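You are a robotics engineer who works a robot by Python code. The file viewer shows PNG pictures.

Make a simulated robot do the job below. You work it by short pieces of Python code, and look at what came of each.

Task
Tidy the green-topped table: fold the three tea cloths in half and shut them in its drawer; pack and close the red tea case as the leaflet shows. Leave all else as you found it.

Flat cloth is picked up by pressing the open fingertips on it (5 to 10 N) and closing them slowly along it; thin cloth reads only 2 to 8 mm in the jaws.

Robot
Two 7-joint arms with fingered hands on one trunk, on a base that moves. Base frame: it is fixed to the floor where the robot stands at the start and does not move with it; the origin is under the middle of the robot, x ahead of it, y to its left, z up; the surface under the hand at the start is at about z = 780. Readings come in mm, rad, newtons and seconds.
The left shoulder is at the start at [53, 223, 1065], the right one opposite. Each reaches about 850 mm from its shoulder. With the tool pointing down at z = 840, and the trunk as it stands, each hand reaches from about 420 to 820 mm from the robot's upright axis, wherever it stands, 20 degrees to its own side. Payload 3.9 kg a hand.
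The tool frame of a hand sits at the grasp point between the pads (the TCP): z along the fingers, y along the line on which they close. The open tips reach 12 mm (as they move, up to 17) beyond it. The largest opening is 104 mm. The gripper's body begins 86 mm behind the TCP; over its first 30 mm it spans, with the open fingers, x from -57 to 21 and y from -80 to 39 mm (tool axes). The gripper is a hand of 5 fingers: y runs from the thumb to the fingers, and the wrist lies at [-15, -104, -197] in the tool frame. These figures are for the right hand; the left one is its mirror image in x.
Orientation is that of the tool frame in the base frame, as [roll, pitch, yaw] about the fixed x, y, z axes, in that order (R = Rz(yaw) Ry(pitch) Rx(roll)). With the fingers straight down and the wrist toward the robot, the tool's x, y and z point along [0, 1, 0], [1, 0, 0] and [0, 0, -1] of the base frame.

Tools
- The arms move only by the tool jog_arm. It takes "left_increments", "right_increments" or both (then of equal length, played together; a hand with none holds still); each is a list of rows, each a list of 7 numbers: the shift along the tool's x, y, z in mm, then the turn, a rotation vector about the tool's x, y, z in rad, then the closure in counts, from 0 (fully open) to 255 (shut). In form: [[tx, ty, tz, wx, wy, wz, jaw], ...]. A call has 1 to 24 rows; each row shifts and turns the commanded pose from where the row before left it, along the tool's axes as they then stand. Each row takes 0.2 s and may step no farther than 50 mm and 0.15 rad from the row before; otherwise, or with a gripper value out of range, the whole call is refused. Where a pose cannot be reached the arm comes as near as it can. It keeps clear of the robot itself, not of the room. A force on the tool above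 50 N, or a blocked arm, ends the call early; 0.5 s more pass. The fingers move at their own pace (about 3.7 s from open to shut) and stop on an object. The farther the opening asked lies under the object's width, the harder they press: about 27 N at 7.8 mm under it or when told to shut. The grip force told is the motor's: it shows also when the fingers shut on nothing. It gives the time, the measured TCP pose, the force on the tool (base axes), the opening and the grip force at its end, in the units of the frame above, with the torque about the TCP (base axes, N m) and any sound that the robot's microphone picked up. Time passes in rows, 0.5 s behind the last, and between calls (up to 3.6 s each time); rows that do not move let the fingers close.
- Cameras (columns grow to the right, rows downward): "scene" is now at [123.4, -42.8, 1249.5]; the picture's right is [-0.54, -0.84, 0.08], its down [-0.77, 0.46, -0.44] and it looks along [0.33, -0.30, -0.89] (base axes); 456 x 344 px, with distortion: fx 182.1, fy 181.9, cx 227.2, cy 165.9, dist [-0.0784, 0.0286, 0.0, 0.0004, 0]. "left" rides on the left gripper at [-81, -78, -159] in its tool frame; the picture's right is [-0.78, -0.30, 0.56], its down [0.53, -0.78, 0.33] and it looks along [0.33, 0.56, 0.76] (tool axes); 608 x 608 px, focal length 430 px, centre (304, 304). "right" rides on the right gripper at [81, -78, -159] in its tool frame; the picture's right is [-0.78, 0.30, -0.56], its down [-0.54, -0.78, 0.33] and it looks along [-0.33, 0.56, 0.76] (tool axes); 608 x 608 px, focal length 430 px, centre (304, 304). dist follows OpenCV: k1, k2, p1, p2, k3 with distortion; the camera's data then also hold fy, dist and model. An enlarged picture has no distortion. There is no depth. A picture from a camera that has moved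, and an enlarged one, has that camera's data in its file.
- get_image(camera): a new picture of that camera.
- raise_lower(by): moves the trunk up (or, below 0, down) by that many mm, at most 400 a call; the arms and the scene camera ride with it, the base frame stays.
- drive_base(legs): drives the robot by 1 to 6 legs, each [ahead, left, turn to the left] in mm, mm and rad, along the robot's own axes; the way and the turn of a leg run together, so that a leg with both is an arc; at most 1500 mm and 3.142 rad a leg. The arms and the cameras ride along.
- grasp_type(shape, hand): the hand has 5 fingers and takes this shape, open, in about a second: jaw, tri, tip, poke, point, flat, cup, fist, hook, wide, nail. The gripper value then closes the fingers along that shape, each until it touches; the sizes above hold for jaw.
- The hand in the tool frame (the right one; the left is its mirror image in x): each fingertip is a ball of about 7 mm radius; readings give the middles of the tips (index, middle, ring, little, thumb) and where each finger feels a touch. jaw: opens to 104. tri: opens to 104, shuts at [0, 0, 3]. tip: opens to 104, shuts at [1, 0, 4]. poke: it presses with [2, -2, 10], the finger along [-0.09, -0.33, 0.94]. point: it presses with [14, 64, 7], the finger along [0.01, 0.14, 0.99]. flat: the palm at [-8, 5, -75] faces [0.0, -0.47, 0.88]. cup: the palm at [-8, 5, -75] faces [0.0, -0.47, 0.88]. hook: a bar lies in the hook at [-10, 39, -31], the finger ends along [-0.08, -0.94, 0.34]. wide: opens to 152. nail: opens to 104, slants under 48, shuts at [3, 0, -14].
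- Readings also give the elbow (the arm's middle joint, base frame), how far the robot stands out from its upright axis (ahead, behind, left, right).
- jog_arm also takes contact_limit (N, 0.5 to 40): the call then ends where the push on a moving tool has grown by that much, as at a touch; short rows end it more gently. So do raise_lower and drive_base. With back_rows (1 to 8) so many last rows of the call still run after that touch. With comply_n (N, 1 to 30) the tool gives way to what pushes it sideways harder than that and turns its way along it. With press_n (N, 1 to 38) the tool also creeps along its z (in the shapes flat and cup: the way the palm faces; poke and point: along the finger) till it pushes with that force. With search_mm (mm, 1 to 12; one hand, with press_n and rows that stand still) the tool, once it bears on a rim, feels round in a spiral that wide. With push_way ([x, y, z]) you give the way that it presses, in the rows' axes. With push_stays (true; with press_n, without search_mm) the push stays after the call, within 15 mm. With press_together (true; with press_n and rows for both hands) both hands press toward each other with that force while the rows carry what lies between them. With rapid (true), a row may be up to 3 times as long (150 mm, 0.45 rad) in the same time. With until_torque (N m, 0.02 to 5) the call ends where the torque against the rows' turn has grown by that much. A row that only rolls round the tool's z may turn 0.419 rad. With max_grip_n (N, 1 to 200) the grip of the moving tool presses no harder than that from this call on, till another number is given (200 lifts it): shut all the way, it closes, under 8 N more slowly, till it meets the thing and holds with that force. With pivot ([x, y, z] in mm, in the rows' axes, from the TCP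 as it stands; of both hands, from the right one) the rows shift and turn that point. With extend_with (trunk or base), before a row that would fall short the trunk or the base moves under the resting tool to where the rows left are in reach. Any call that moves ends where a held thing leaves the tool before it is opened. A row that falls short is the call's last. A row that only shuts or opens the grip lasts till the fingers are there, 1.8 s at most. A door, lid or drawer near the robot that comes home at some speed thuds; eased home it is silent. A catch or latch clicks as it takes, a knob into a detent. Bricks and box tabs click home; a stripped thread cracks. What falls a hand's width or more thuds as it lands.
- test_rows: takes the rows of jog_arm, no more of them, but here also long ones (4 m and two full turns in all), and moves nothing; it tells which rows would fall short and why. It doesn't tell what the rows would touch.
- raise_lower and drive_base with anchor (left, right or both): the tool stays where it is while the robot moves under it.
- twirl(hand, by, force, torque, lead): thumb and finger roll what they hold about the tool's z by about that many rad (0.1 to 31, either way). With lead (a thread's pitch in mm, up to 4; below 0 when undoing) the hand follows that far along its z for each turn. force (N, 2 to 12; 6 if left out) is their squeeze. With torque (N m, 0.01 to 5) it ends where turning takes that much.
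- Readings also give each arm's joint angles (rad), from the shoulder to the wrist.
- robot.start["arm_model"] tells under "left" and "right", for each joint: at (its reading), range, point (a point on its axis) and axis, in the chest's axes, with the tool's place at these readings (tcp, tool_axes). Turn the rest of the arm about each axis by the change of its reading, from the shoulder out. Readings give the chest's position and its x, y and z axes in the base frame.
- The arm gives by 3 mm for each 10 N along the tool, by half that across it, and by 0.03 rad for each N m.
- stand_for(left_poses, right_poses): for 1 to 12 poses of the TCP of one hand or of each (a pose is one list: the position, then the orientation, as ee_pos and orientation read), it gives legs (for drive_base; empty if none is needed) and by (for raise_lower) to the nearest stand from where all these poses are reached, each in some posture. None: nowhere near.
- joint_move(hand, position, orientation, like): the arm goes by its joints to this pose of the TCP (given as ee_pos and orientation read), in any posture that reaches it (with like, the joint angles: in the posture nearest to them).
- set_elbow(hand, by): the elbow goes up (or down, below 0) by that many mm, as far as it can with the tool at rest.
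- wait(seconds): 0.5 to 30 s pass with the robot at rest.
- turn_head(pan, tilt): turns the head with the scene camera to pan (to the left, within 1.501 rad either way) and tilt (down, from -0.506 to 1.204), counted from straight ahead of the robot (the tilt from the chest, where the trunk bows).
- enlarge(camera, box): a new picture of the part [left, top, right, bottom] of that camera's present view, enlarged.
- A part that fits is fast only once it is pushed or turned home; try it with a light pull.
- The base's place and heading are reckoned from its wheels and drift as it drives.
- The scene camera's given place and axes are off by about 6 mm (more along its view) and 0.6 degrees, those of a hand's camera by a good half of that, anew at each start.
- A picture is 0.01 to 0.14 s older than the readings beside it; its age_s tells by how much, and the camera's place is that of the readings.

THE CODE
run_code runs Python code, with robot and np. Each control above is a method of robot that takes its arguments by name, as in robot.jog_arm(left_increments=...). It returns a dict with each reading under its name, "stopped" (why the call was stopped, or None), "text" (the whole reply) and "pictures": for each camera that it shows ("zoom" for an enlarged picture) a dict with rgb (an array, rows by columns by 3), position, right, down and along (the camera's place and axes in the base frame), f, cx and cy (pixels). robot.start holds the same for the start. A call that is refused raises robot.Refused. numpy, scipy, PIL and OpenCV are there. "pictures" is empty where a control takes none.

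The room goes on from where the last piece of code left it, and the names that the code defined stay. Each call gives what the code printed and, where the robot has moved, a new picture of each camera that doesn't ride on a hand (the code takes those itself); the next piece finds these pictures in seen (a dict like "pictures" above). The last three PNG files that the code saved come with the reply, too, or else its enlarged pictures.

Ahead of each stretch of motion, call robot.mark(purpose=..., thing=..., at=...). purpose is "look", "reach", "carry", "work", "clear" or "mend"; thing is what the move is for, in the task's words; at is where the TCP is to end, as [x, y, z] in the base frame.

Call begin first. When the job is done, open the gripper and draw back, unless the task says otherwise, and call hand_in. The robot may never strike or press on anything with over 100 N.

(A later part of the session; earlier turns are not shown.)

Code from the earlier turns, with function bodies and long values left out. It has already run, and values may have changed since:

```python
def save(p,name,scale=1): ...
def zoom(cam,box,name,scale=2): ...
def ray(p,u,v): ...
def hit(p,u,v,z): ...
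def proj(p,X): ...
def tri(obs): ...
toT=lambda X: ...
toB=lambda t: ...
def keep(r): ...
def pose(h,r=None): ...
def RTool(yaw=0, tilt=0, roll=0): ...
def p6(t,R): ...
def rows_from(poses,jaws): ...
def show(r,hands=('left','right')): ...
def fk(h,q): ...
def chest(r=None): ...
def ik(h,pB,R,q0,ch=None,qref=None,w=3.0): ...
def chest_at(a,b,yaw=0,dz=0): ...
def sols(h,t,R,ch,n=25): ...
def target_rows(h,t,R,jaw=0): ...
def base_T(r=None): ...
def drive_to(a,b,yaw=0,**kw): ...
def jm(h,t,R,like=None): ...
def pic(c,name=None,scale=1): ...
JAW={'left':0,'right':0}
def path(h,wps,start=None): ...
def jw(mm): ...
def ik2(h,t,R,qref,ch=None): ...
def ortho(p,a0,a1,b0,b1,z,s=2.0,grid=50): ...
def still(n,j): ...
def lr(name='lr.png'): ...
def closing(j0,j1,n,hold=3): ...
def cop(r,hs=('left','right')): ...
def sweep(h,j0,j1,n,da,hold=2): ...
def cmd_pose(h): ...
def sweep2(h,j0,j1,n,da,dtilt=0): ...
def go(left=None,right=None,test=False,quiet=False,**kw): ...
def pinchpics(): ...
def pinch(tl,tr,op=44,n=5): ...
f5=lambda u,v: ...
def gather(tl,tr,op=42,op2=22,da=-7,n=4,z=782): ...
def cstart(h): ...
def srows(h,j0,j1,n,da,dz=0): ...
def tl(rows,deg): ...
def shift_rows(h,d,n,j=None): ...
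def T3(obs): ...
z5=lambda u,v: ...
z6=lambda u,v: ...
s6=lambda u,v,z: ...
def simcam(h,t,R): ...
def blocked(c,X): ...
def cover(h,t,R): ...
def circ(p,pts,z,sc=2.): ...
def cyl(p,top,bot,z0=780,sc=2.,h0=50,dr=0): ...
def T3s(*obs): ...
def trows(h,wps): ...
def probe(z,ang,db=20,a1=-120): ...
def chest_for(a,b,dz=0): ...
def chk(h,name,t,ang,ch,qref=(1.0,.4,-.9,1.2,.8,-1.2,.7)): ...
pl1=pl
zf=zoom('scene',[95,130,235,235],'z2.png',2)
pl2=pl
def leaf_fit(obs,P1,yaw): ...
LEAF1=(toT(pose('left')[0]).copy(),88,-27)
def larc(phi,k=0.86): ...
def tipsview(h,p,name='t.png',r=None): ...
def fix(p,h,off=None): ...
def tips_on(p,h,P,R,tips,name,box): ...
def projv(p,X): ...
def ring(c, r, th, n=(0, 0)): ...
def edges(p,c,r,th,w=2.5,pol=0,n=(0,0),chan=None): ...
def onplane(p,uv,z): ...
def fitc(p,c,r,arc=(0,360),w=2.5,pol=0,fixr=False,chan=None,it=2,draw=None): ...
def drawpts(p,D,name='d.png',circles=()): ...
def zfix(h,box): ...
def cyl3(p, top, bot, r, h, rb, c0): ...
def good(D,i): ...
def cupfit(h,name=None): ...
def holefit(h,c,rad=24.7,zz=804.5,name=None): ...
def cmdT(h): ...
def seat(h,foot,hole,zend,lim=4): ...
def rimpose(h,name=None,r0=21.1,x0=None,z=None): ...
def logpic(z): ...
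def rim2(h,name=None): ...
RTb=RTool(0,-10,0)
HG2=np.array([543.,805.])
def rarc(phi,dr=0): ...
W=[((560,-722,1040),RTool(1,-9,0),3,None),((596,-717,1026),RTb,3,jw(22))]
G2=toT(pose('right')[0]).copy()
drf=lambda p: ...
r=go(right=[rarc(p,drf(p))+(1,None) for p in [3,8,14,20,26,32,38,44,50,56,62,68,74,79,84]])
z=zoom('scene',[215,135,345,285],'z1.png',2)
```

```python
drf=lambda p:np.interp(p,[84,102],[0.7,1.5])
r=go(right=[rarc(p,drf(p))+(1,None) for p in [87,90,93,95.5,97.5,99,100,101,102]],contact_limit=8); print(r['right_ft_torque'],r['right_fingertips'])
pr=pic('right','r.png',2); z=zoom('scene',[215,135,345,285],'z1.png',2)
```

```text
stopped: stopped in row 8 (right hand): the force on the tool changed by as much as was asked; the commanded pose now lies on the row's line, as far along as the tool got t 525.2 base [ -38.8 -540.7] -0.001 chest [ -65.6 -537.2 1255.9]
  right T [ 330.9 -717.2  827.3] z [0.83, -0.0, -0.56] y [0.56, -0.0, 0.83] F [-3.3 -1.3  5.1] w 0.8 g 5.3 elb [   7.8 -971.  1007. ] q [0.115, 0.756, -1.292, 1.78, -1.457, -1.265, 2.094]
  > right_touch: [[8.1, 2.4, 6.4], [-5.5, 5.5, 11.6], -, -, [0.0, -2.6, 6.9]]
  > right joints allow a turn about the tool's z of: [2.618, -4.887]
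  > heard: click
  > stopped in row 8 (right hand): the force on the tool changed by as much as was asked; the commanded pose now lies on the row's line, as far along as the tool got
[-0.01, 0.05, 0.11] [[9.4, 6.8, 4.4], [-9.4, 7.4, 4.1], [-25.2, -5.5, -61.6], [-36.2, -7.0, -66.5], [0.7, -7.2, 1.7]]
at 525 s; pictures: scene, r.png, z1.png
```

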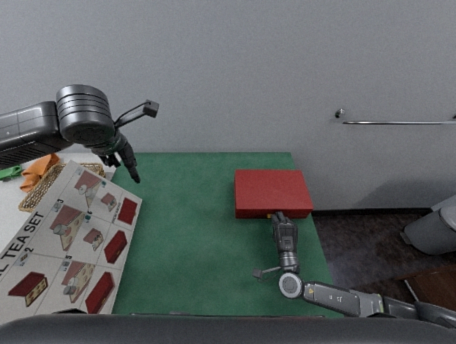

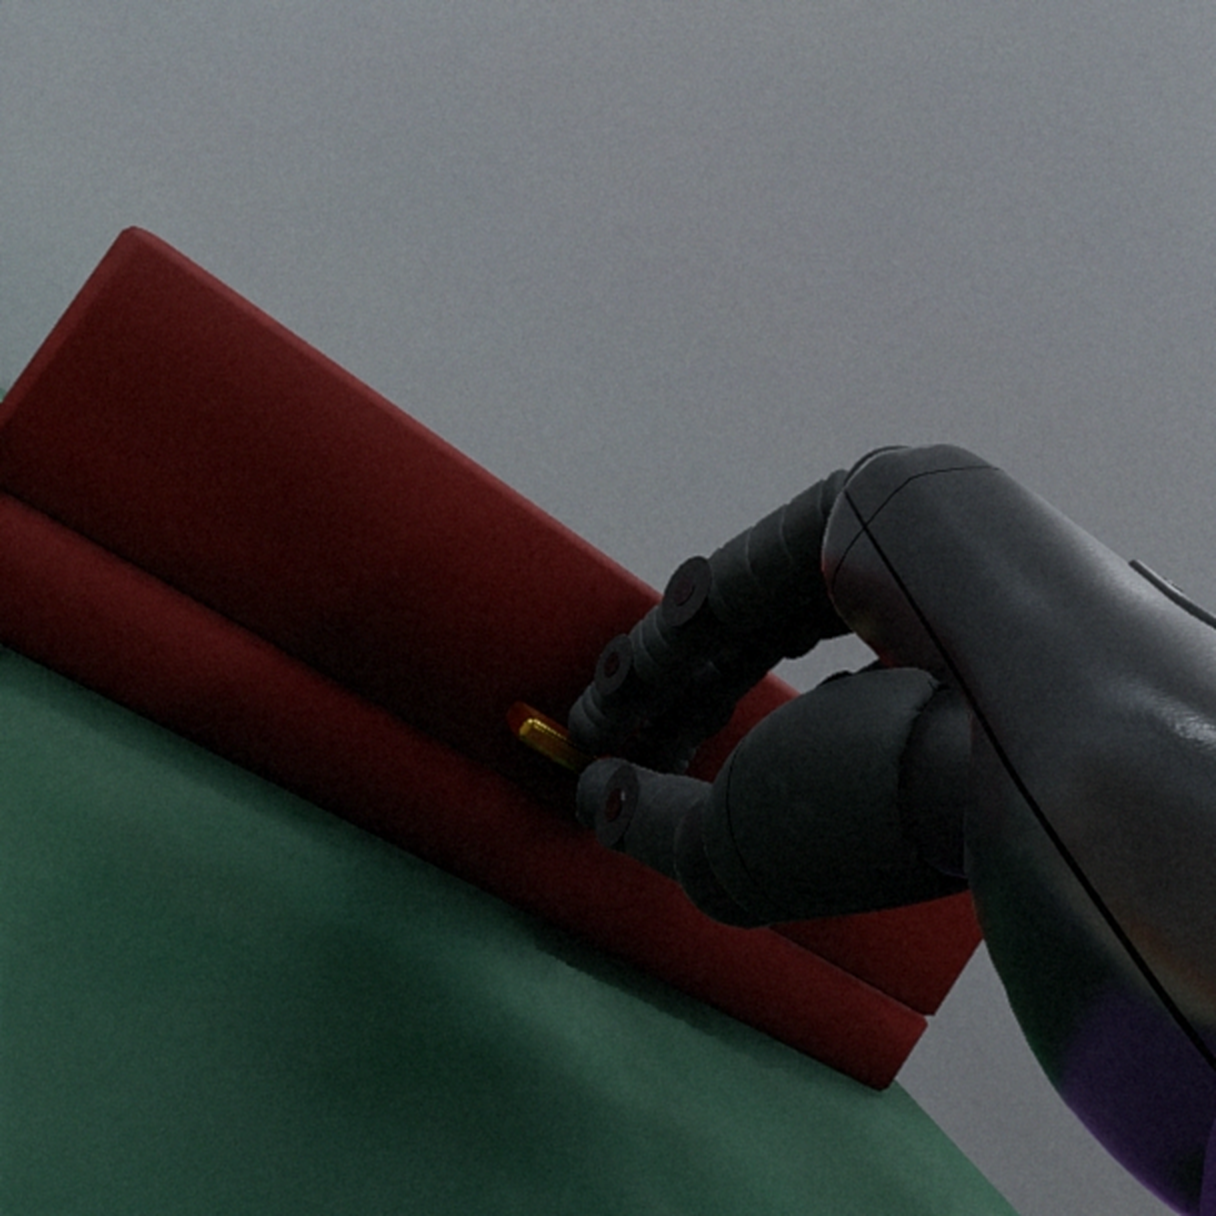

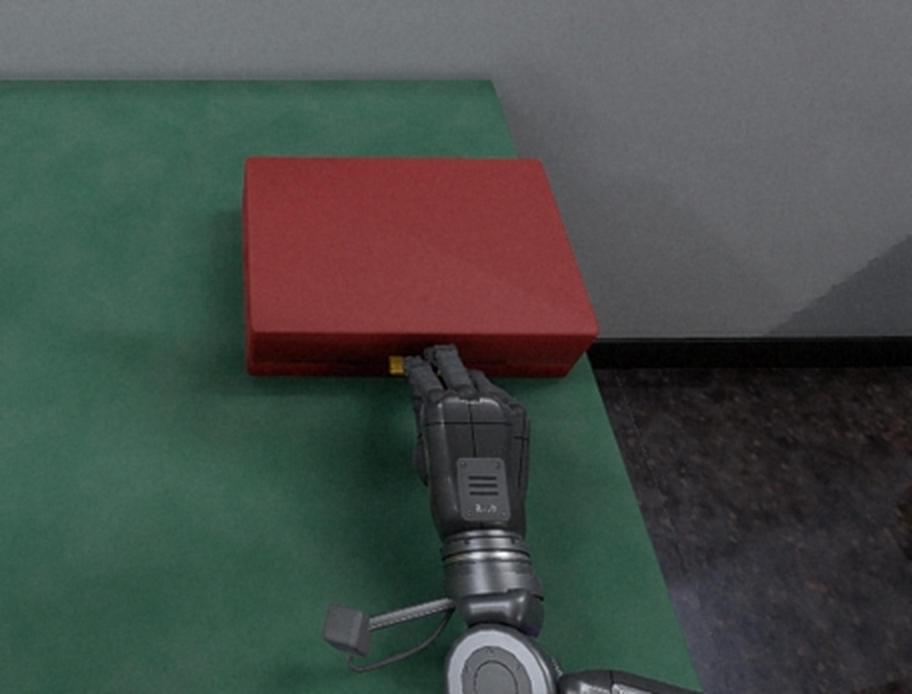

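```python
robot.mark(purpose='clear',thing='red tea case',at=toB([250,-800,900]).tolist())
Rr=pose('right')[1]
r=go(right=[((327,-717.2,827),Rr,2,jw(18)),((300,-718,831),Rr,2,jw(40))])
z=zfix('right',[0,100,560,608]); drawpts(z,[])
pr8=z
```

```text
stopped: None t 527.2 base [ -38.8 -540.7] -0.001 chest [ -64.8 -537.2 1255.9]
  right T [ 300.  -717.7  830.7] z [0.83, -0.0, -0.56] y [0.56, -0.0, 0.83] F [-0.9 -0.7  0.8] w 40.8 g 0.0 elb [  -8.2 -977.3 1011. ] q [0.054, 0.782, -1.307, 1.836, -1.499, -1.314, 2.077]
  > right joints allow a turn about the tool's z of: [2.618, -4.712]
at 527 s; pictures: scene, d.png
```

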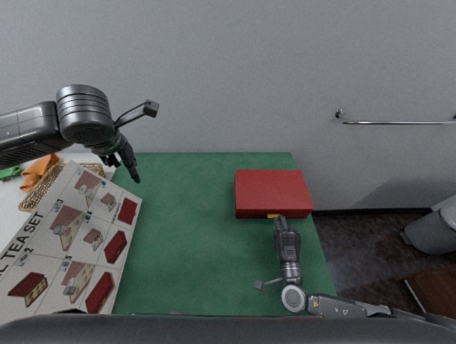

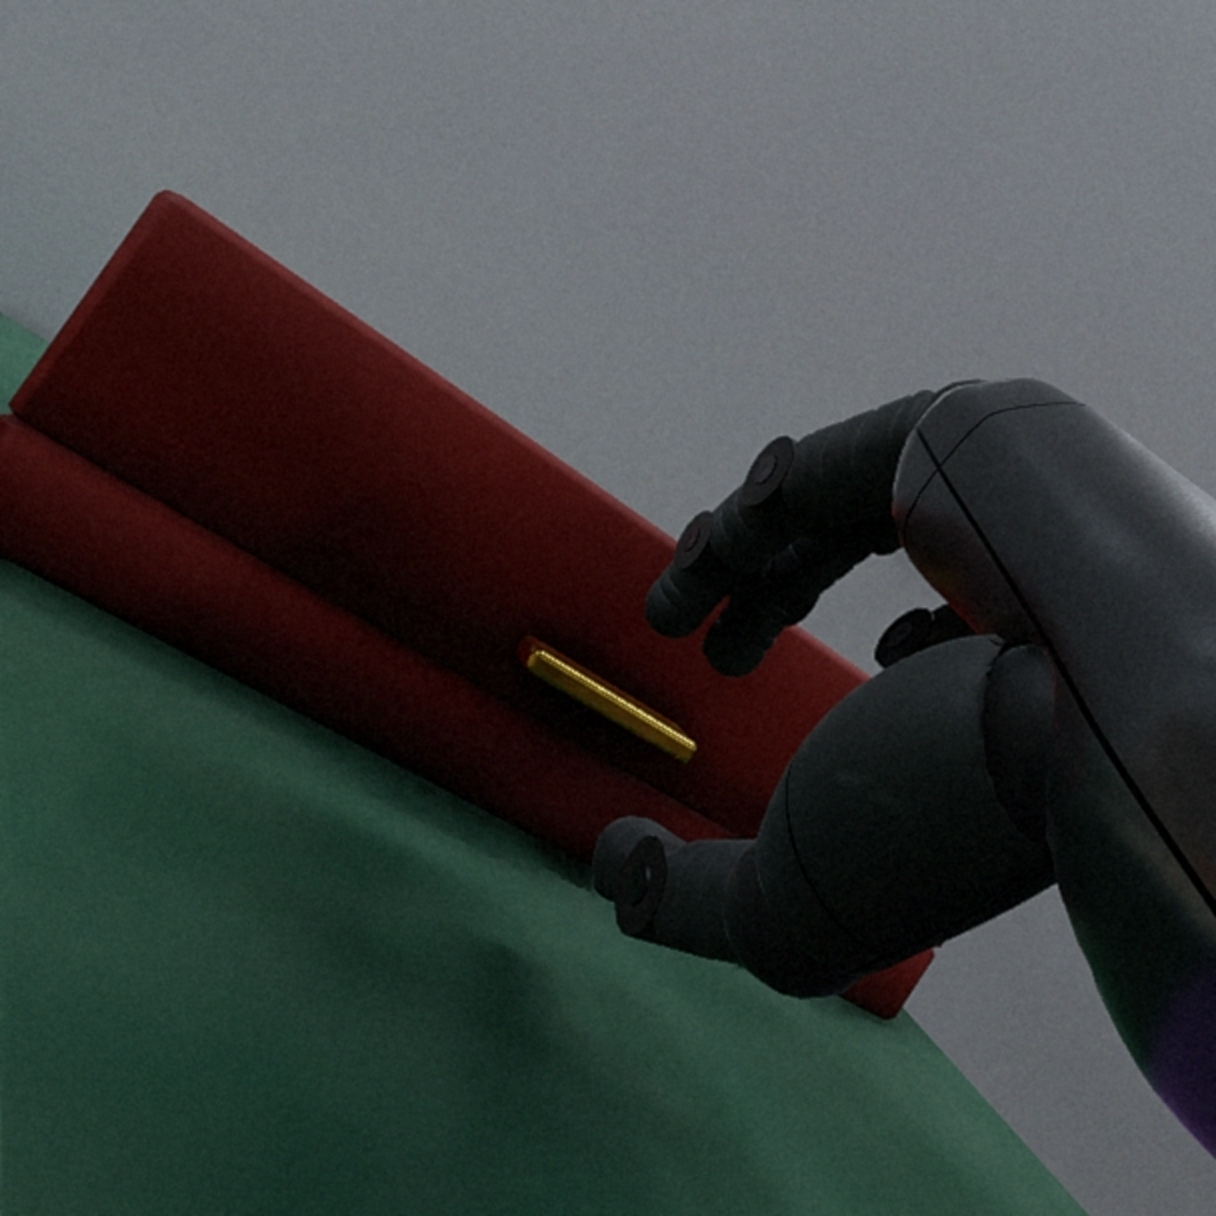

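```python
z=zfix('right',[0,215,110,325]); z['rgb']=np.clip(255*(z['rgb']/255.)**0.55,0,255).astype('u1'); drawpts(z,[],'e.png')
robot.mark(purpose='reach',thing='leaflet, to put it back',at=toB(LEAF1[0]).tolist())
r=keep(robot.grasp_type(shape='jaw',hand='left')); JAW['left']=0
WL=[((250,-130,1108),RTool(68,-20,0),6,jw(36)),((208,-32,1085),RTool(88,-26,0),5,None),((208,-27,1060),RTool(88,-27,0),2,None)]
WR=[((295,-740,870),RTool(2,48,0),3,jw(70)),((290,-830,950),RTool(10,22,0),7,None),(None,None,3,None)]
r=go(left=WL,right=WR)
pl=fix(pic('left','l.png',2),'left')
```

```text
stopped: None t 531.7 base [ -38.7 -540.6] -0.001 chest [ -66.1 -537.  1256.1]
  left T [ 206.6  -26.3 1059.6] z [-0.01, -0.45, -0.89] y [0.03, 0.89, -0.45] F [-0.3  0.4  0.2] w 36.1 g 0.1 elb [-108.4    2.5 1269. ] q [1.466, 1.897, -1.403, 2.063, 1.457, -1.637, 1.698]
  right T [ 289.4 -830.2  950.2] z [0.37, 0.06, -0.93] y [0.91, 0.16, 0.37] F [-0.2 -0.6  0.4] w 67.1 g 0.0 elb [  -15.9 -1089.2  1256. ] q [0.232, 1.614, -1.061, 2.461, -0.419, -0.747, 1.773]
  > left joints allow a turn about the tool's z of: [3.316, -0.698]
  > right joints allow a turn about the tool's z of: [0.175, -4.887]
at 532 s; pictures: scene, e.png, l.png
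```

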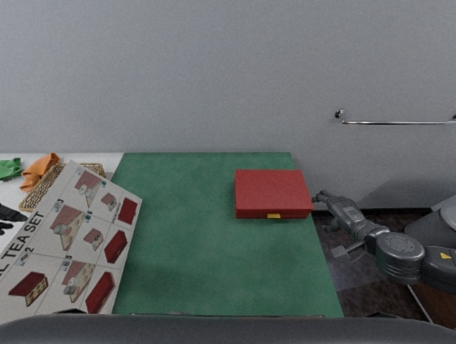

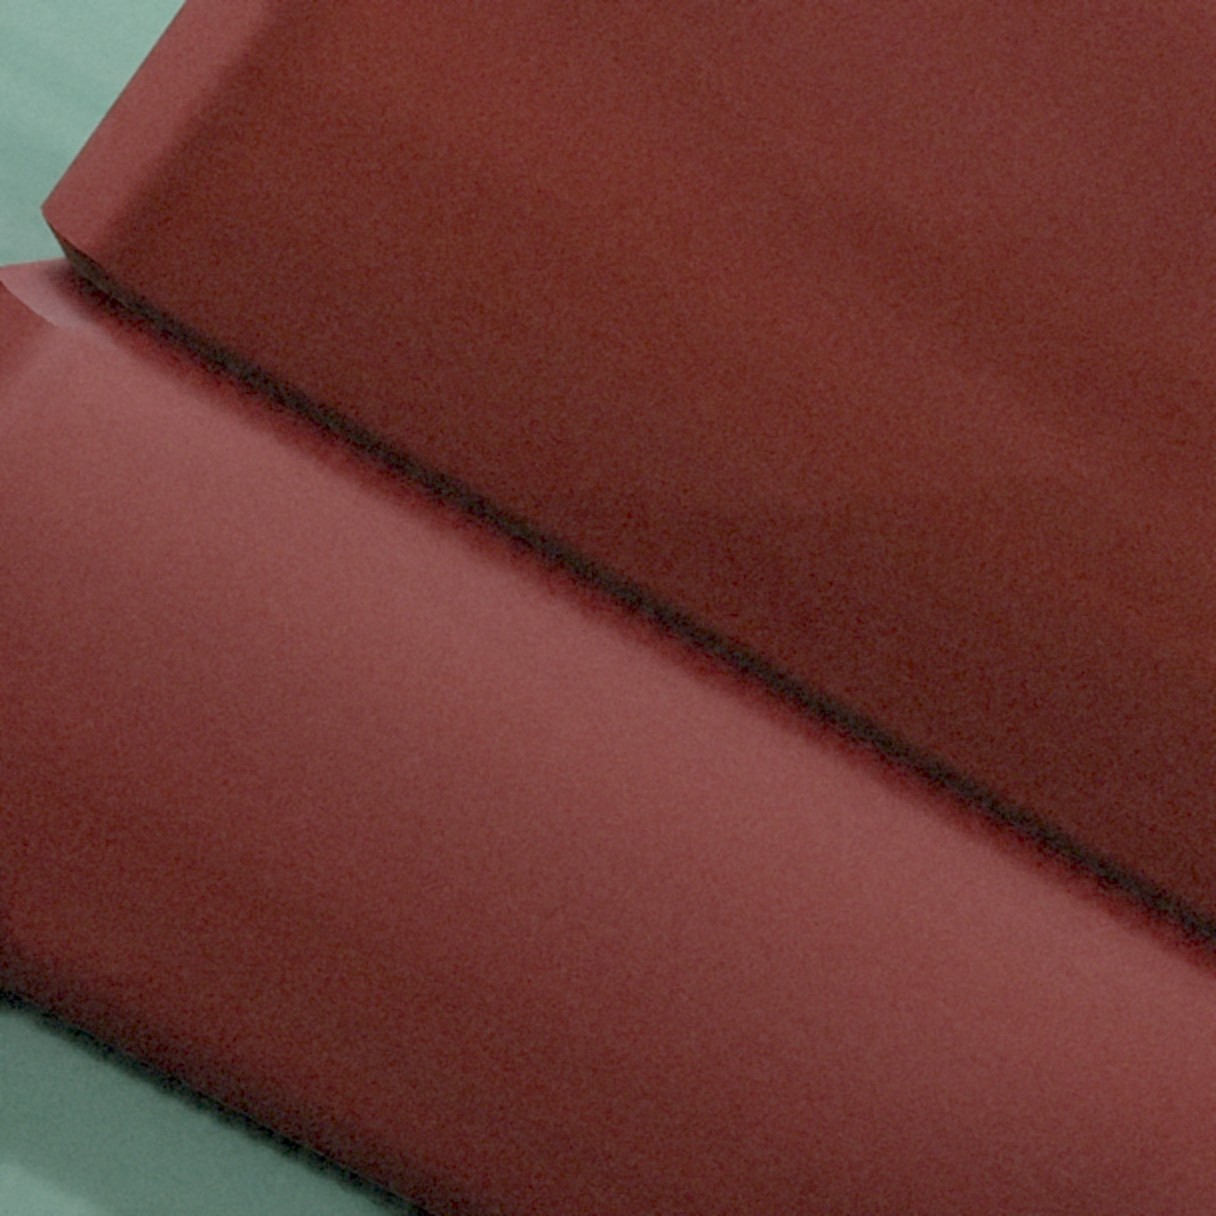

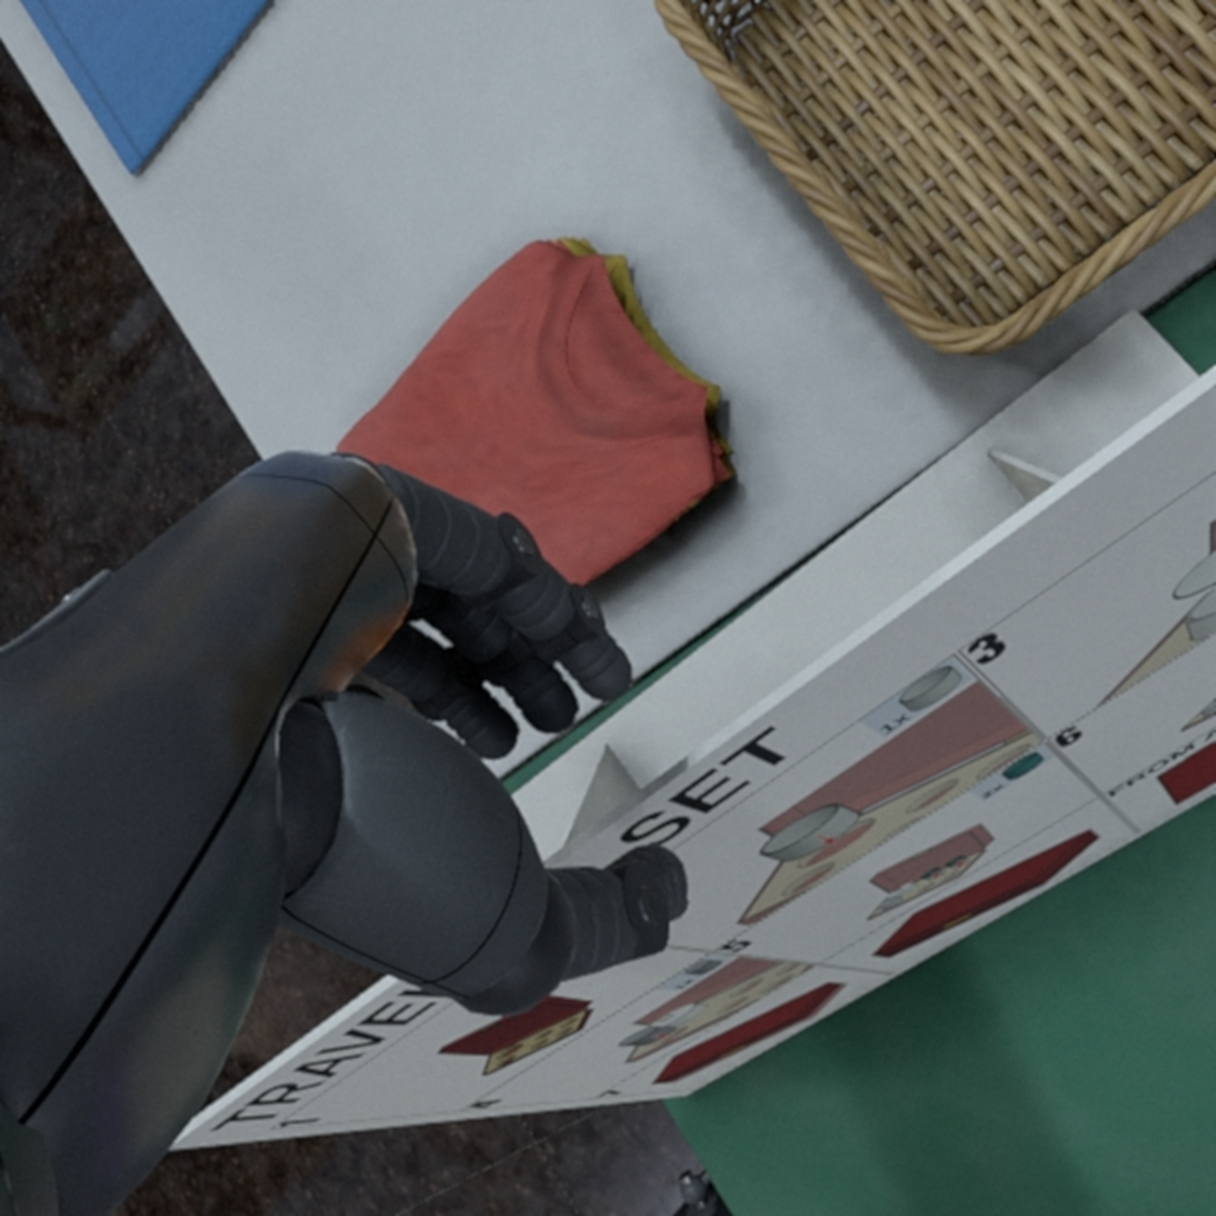

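```python
pl1f=fix(pl1,'left'); pl2f=fix(pl2,'left')
LP2=dict(fBR=toT(hit(pl1f,1170/2,411/2,783)),bL=toT(hit(pl1f,667/2,1105/2,780)),c3=np.array(T3s((pl1f,935,675),(pl2f,913,630))[0]))
print(LP2)
N=dict(fBR=toT(hit(pl,1137/2,311/2,783)),bL=toT(hit(pl,688/2,1095/2,780)),c3=toT(hit(pl,958/2,652/2,LP2['c3'][2]))); print(N)
def rigid(A,B):
    A=np.array(A)[:,:2];B=np.array(B)[:,:2]; a=A-A.mean(0); b=B-B.mean(0)
    th=np.arctan2((a[:,0]*b[:,1]-a[:,1]*b[:,0]).sum(),(a*b).sum()); Rm=np.array([[np.cos(th),-np.sin(th)],[np.sin(th),np.cos(th)]])
    return np.degrees(th),Rm,B.mean(0)-Rm@A.mean(0),np.abs(b-a@Rm.T).max()
th,Rm,tt,e=rigid([LP2[k] for k in N],[N[k] for k in N]); print(th,e)
g0=np.array([485.2,-309]); g1=Rm@g0+tt; print(g1)
```

```text
{'fBR': array([ 527.7, -520.9,  783. ]), 'bL': array([351.2, -92.5, 780. ]), 'c3': array([ 475.8, -377. , 1012.2])}
{'fBR': array([419.1,  15.7, 783. ]), 'bL': array([   9.4, -200.1,  780. ]), 'c3': array([ 280.6,  -48.8, 1012.2])}
95.40462510145049 0.3693316136275939
[212.1 -46.3]
at 532 s; pictures: none, as the robot has not moved
```

```python
r=go(left=[((212,-46.5,1016.5),RTool(88.5,-27,0),4,jw(24))])
r=keep(robot.jog_arm(left_increments=still(1,255),max_grip_n=15)); JAW['left']=255; show(r,['left'])
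assert r['left_grasp_force']>10
robot.mark(purpose='carry',thing='leaflet, back to its place',at=toB([485.2,-309,1016.5]).tolist())
W=[((212,-100,1045),RTool(88.5,-16,0),3,None),((215,-122,1066),RTool(85,-15,0),2,None),((238,-160,1066),RTool(66,-15,0),4,None),((305,-250,1066),RTool(23,-15,0),8,None),((380,-298,1066),RTool(-4,-15,0),5,None),((417,-306,1062),RTool(-7,-15,0),2,None)]
go(left=W,test=True)
r=go(left=W)
pl=fix(pic('left','l.png',2),'left'); ps=pic('scene'); z=zoom('scene',[95,130,235,235],'z1.png',2)
```

```text
stopped: None t 533.7 base [ -38.7 -540.6] -0.001 chest [ -66.  -537.1 1256.1]
  left T [ 214.9  -47.5 1016.7] z [-0.01, -0.45, -0.89] y [0.02, 0.89, -0.45] F [-0.2  0.2  0.3] w 23.4 g 0.1 elb [ -95.7    5.2 1271. ] q [1.403, 1.861, -1.496, 2.11, 1.395, -1.51, 1.813]
  > left joints allow a turn about the tool's z of: [4.189, -1.047]
stopped: None t 535.3 base [ -38.7 -540.6] -0.001 chest [ -66.2 -537.9 1256.1]
  left T [ 214.9  -48.8 1017.5] z [-0.01, -0.45, -0.89] y [0.03, 0.89, -0.45] F [-0.  -1.4  1.5] w 0.0 g 14.9 elb [ -95.7    5.2 1271. ] q [1.403, 1.859, -1.496, 2.11, 1.396, -1.51, 1.813]
  > left_mean force: [-0.37, -0.3, 0.86]
  > left_touch: [[-5.8, 0.5, 3.5], [10.4, 0.1, 3.4], [28.3, -2.0, 1.8], -, [0.8, -2.8, 2.8]]
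  > right_mean force: [-0.22, -0.65, 0.51]
  > left joints allow a turn about the tool's z of: [4.189, -1.047]
every row is in reach
left_increments 24 22.1 0.094
stopped: None t 540.8 base [ -38.7 -540.6] -0.001 chest [ -64.2 -537.9 1254.2]
  left T [ 418.9 -305.9 1061.6] z [-0.26, 0.03, -0.97] y [0.96, -0.11, -0.26] F [-0.4  0.1 -2.5] w 0.0 g 15.1 elb [ 177.   -55.3 1241. ] q [1.485, 0.974, -1.377, 1.911, 1.285, -1.438, 0.819]
  > left_touch: [[-5.1, 2.0, 3.8], [10.2, -0.4, 3.2], [27.3, -2.3, 1.2], -, [0.8, -2.8, 3.1]]
  > left joints allow a turn about the tool's z of: [2.618, -2.618]
at 541 s; pictures: scene, l.png, z1.png
```

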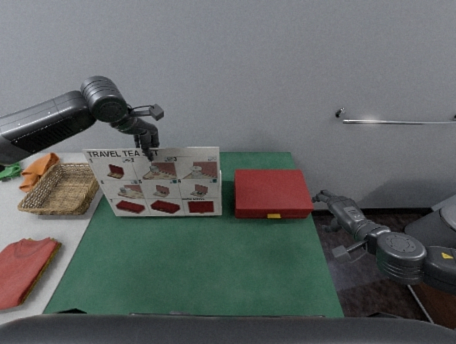

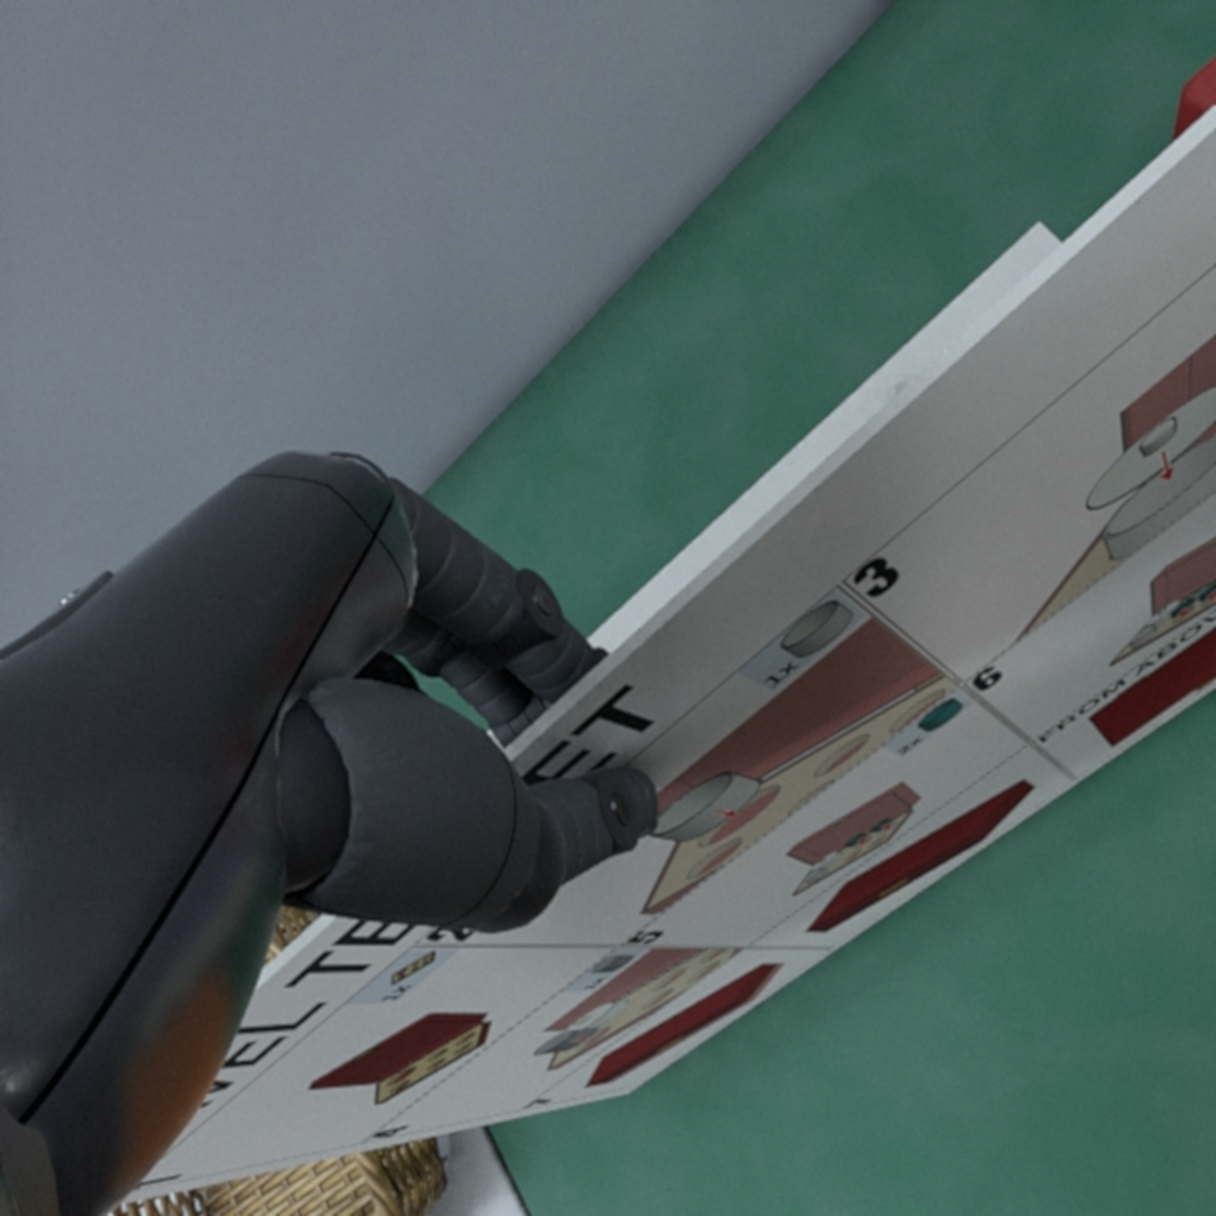

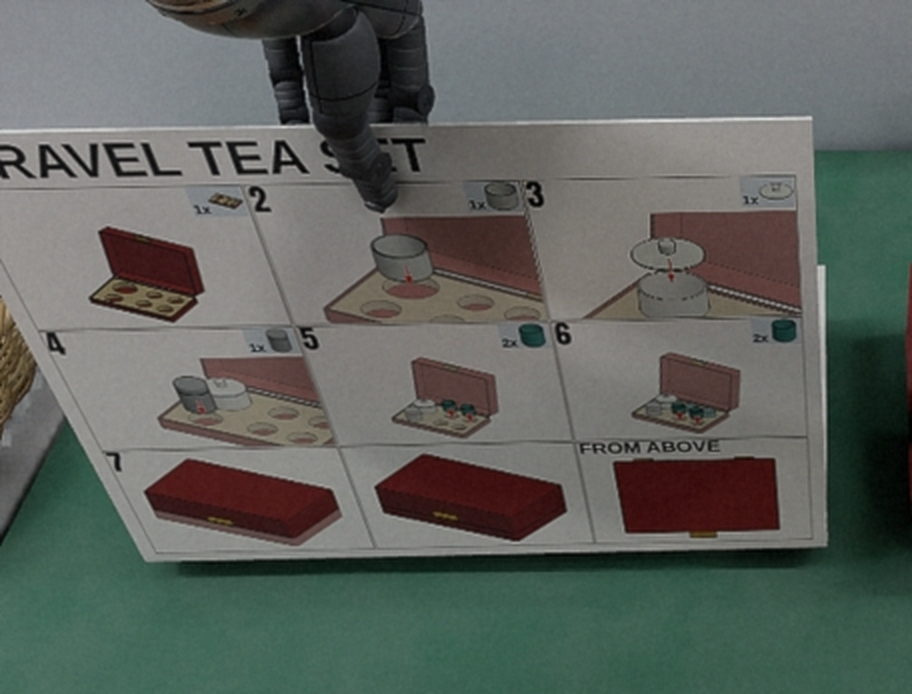

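```python
t=toT(pose('left')[0]); zb0=780+(t[2]-1043)
L=toT(hit(z,148/2,560/2,zb0)); Rr_=toT(hit(z,826/2,546/2,zb0)); L0=toT(hit(zf,155/2,559/2,780)); R0_=toT(hit(zf,819/2,591/2,780))
th,Rm,tt,e=rigid([L,Rr_],[L0,R0_]); td=Rm@t[:2]+tt; print(L,Rr_,L0,R0_,th,td,e)
yw=-7+th; dirv=np.array([np.cos(np.radians(-2.7)),np.sin(np.radians(-2.7))])
assert np.linalg.norm(td-t[:2])<30
r=go(left=[((td[0],td[1],1053),RTool(yw,-15,0),2,None),((td[0],td[1],1044),RTool(yw,-15,0),2,None),(tuple(td+34*dirv)+(1033,),RTool(yw,-21,0),3,None),(tuple(td+68*dirv)+(1017.5,),RTool(yw,-27,0),3,None)])
z=zoom('scene',[95,130,235,235],'z1.png',2); pl=fix(pic('left','l.png',1),'left')
```

```text
[353.8 -98.5 798.6] [ 360.9 -517.2  798.6] [364.9 -89.6 780. ] [ 341.3 -513.1  780. ] -4.1693181008196225 [ 414.7 -303.8] 2.6822209266672132
stopped: None t 543.2 base [ -38.7 -540.6] -0.001 chest [ -62.8 -538.5 1255.7]
  left T [ 485.  -308.3 1017.9] z [-0.45, 0.08, -0.89] y [0.87, -0.17, -0.46] F [0.5 0.4 0.1] w 0.0 g 14.2 elb [ 236.6 -116.5 1229. ] q [1.457, 0.71, -1.429, 1.393, 1.401, -1.468, 0.489]
  > left_touch: [[-6.1, 1.8, 4.7], [9.5, 0.2, 2.9], [27.1, -1.9, 1.4], -, [1.2, -1.8, 2.7]]
  > left joints allow a turn about the tool's z of: [1.396, -1.92]
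at 543 s; pictures: scene, z1.png, l.png
```

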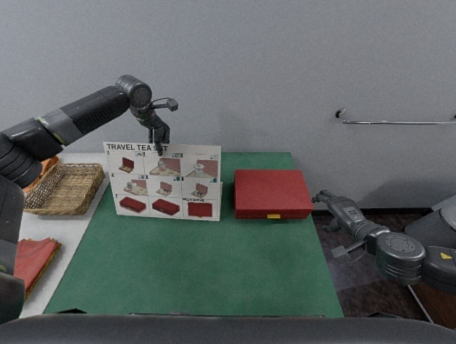

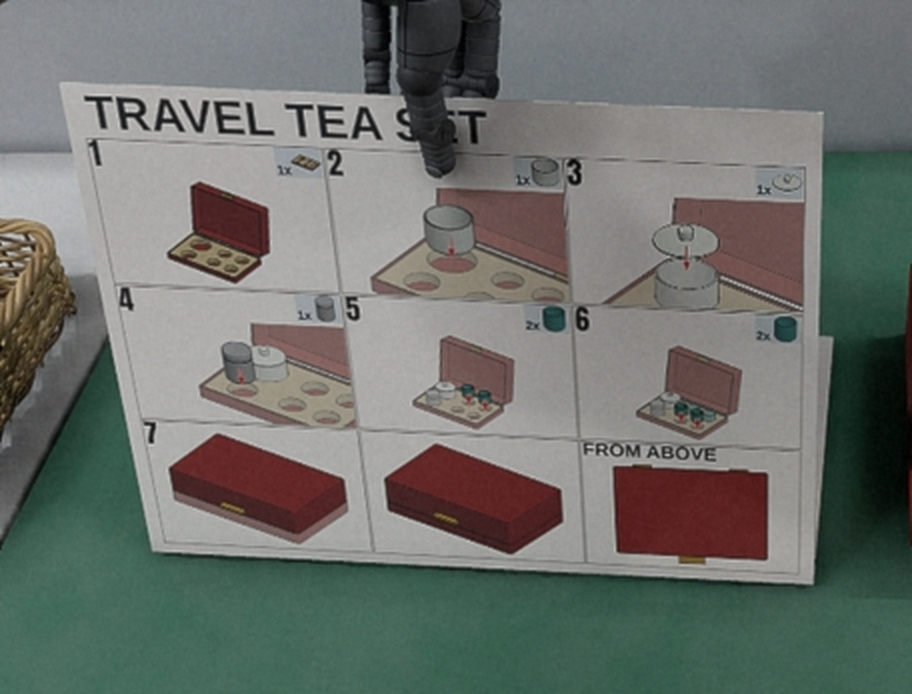

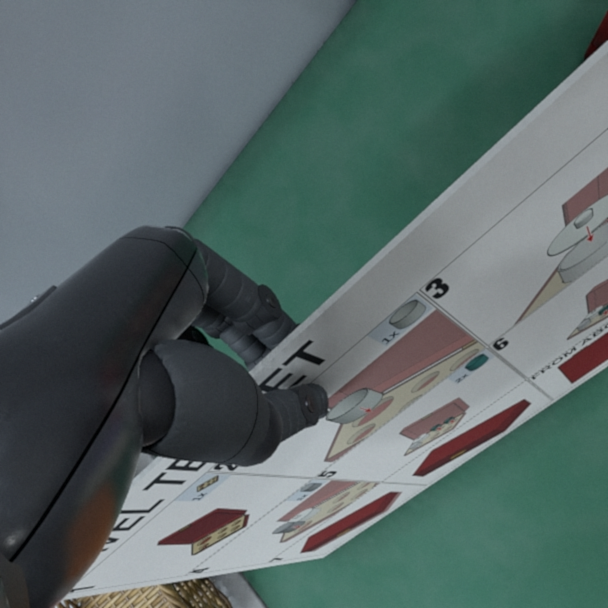

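```python
robot.mark(purpose='clear',thing='leaflet and table',at=toB([20,-310,1095]).tolist())
r=keep(robot.jog_arm(left_increments=still(1,jw(34)))); JAW['left']=jw(34)
r=go(left=[((505,-311,1060),RTool(yw,-26,0),2,None),((495,-310,1098),RTool(-8,-18,0),2,0),((420,-310,1100),RTool(-3,-3,0),4,None)],right=[(None,None,8,0)])
r=keep(robot.drive_base(legs=[[-400,0,0]])); show(r)
ps=pic('scene','s.png',2)
z1=zoom('scene',[110,70,330,250],'z1.png',2)
```

```text
stopped: None t 548.6 base [ -38.7 -540.6] -0.001 chest [ -64.4 -538.1 1255.5]
  left T [ 419.4 -309.6 1099.9] z [-0.05, 0.0, -1.0] y [1.0, -0.06, -0.05] F [-0.4  0.3  0.4] w 102.7 g 0.1 elb [ 158.9  -41.6 1251. ] q [1.524, 1.044, -1.351, 2.082, 1.141, -1.403, 0.986]
  right T [ 289.9 -829.9  950. ] z [0.37, 0.07, -0.93] y [0.91, 0.16, 0.37] F [-0.1 -0.8  0.7] w 104.0 g 0.1 elb [  -15.9 -1089.2  1256. ] q [0.232, 1.616, -1.061, 2.468, -0.415, -0.75, 1.772]
  > left joints allow a turn about the tool's z of: [3.491, -2.443]
  > right joints allow a turn about the tool's z of: [0.175, -4.887]
stopped: None t 551.4 base [-426.2 -533.3] -0.004 chest [-450.  -535.4 1255.5]
  left T [  33.1 -306.4 1098.8] z [-0.05, 0.0, -1.0] y [1.0, -0.06, -0.05] F [-0.5  0.3  0.4] w 102.7 g 0.0 elb [-229.6  -38.7 1251. ] q [1.524, 1.044, -1.353, 2.08, 1.14, -1.403, 0.986]
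  right T [ -95.3 -826.6  949.7] z [0.37, 0.07, -0.93] y [0.91, 0.16, 0.37] F [-0.5 -0.6  0.9] w 104.0 g 0.0 elb [ -403.4 -1086.1  1255. ] q [0.234, 1.614, -1.059, 2.466, -0.415, -0.75, 1.772]
at 551 s; pictures: scene, s.png, z1.png
```

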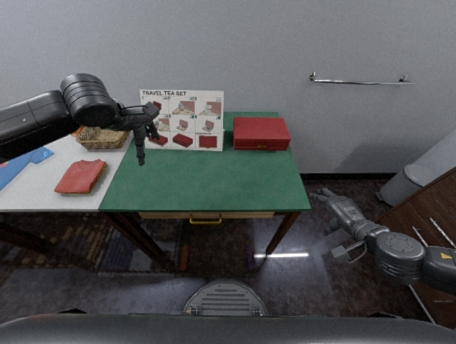

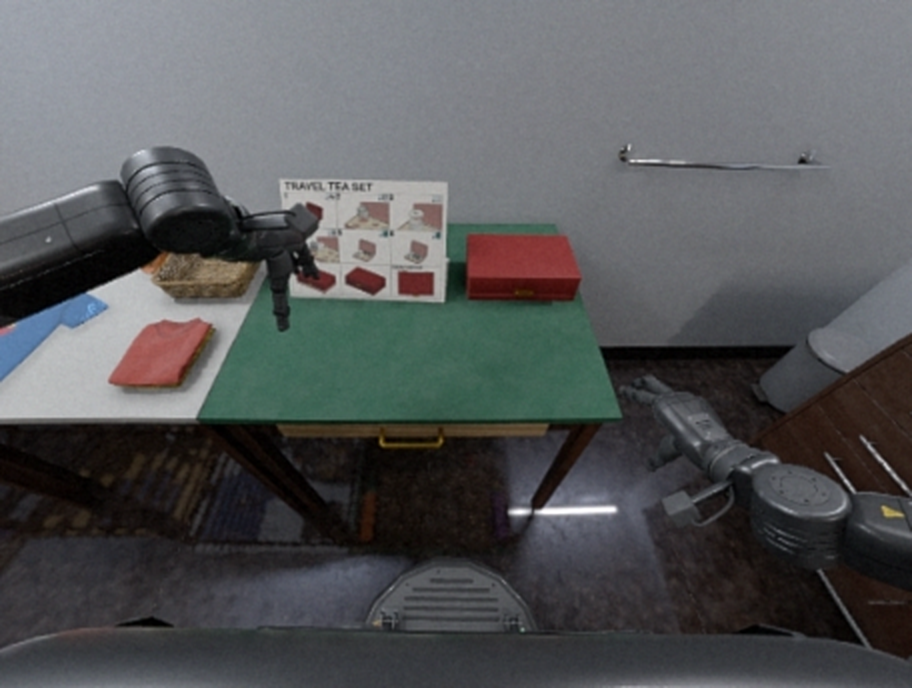

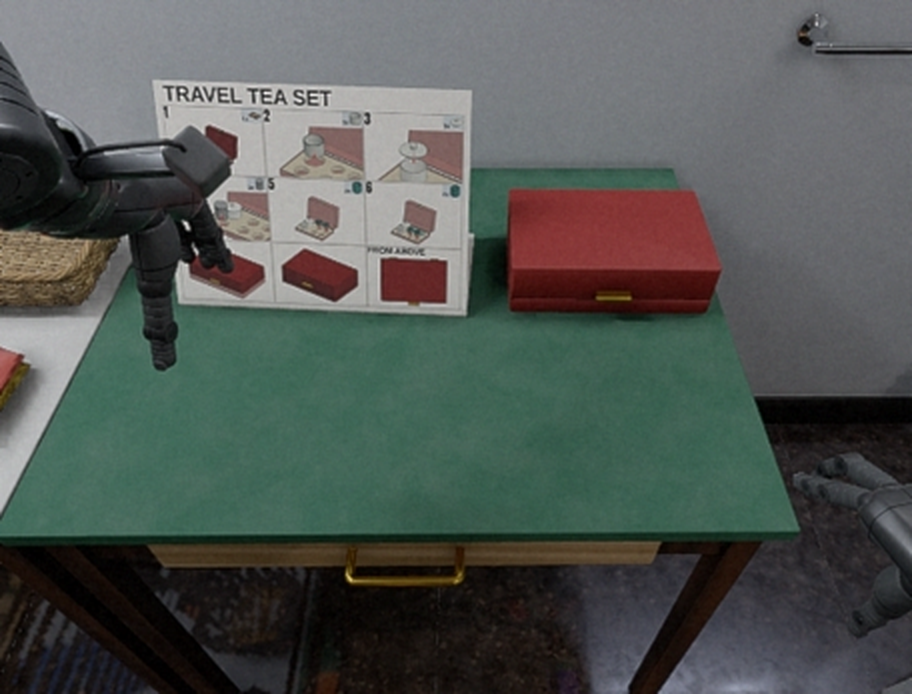

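```python
print('table front',toT(hit(z1,400/2,532/2,780)),'corner R',toT(hit(z1,797/2,531/2,780)))
print('handle',toT(hit(z1,405/2,581/2,709.5)))
print('leaflet',toT(hit(z1,183/2,304/2,780)),toT(hit(z1,467/2,315/2,780)),'was',L0,R0_)
print('case front',toT(hit(z1,512/2,311/2,780)),toT(hit(z1,708/2,312/2,780)))
```

```text
table front [   8.  -442.6  780. ] corner R [   7.6 -883.6  780. ]
handle [ -17.8 -443.7  709.5]
leaflet [376.8 -94.2 780. ] [ 352.1 -512.1  780. ] was [364.9 -89.6 780. ] [ 341.3 -513.1  780. ]
case front [ 360.1 -577.5  780. ] [ 357.  -862.2  780. ]
at 551 s; pictures: none, as the robot has not moved
```

Request:
hand_in()

```text
Handed in.
```

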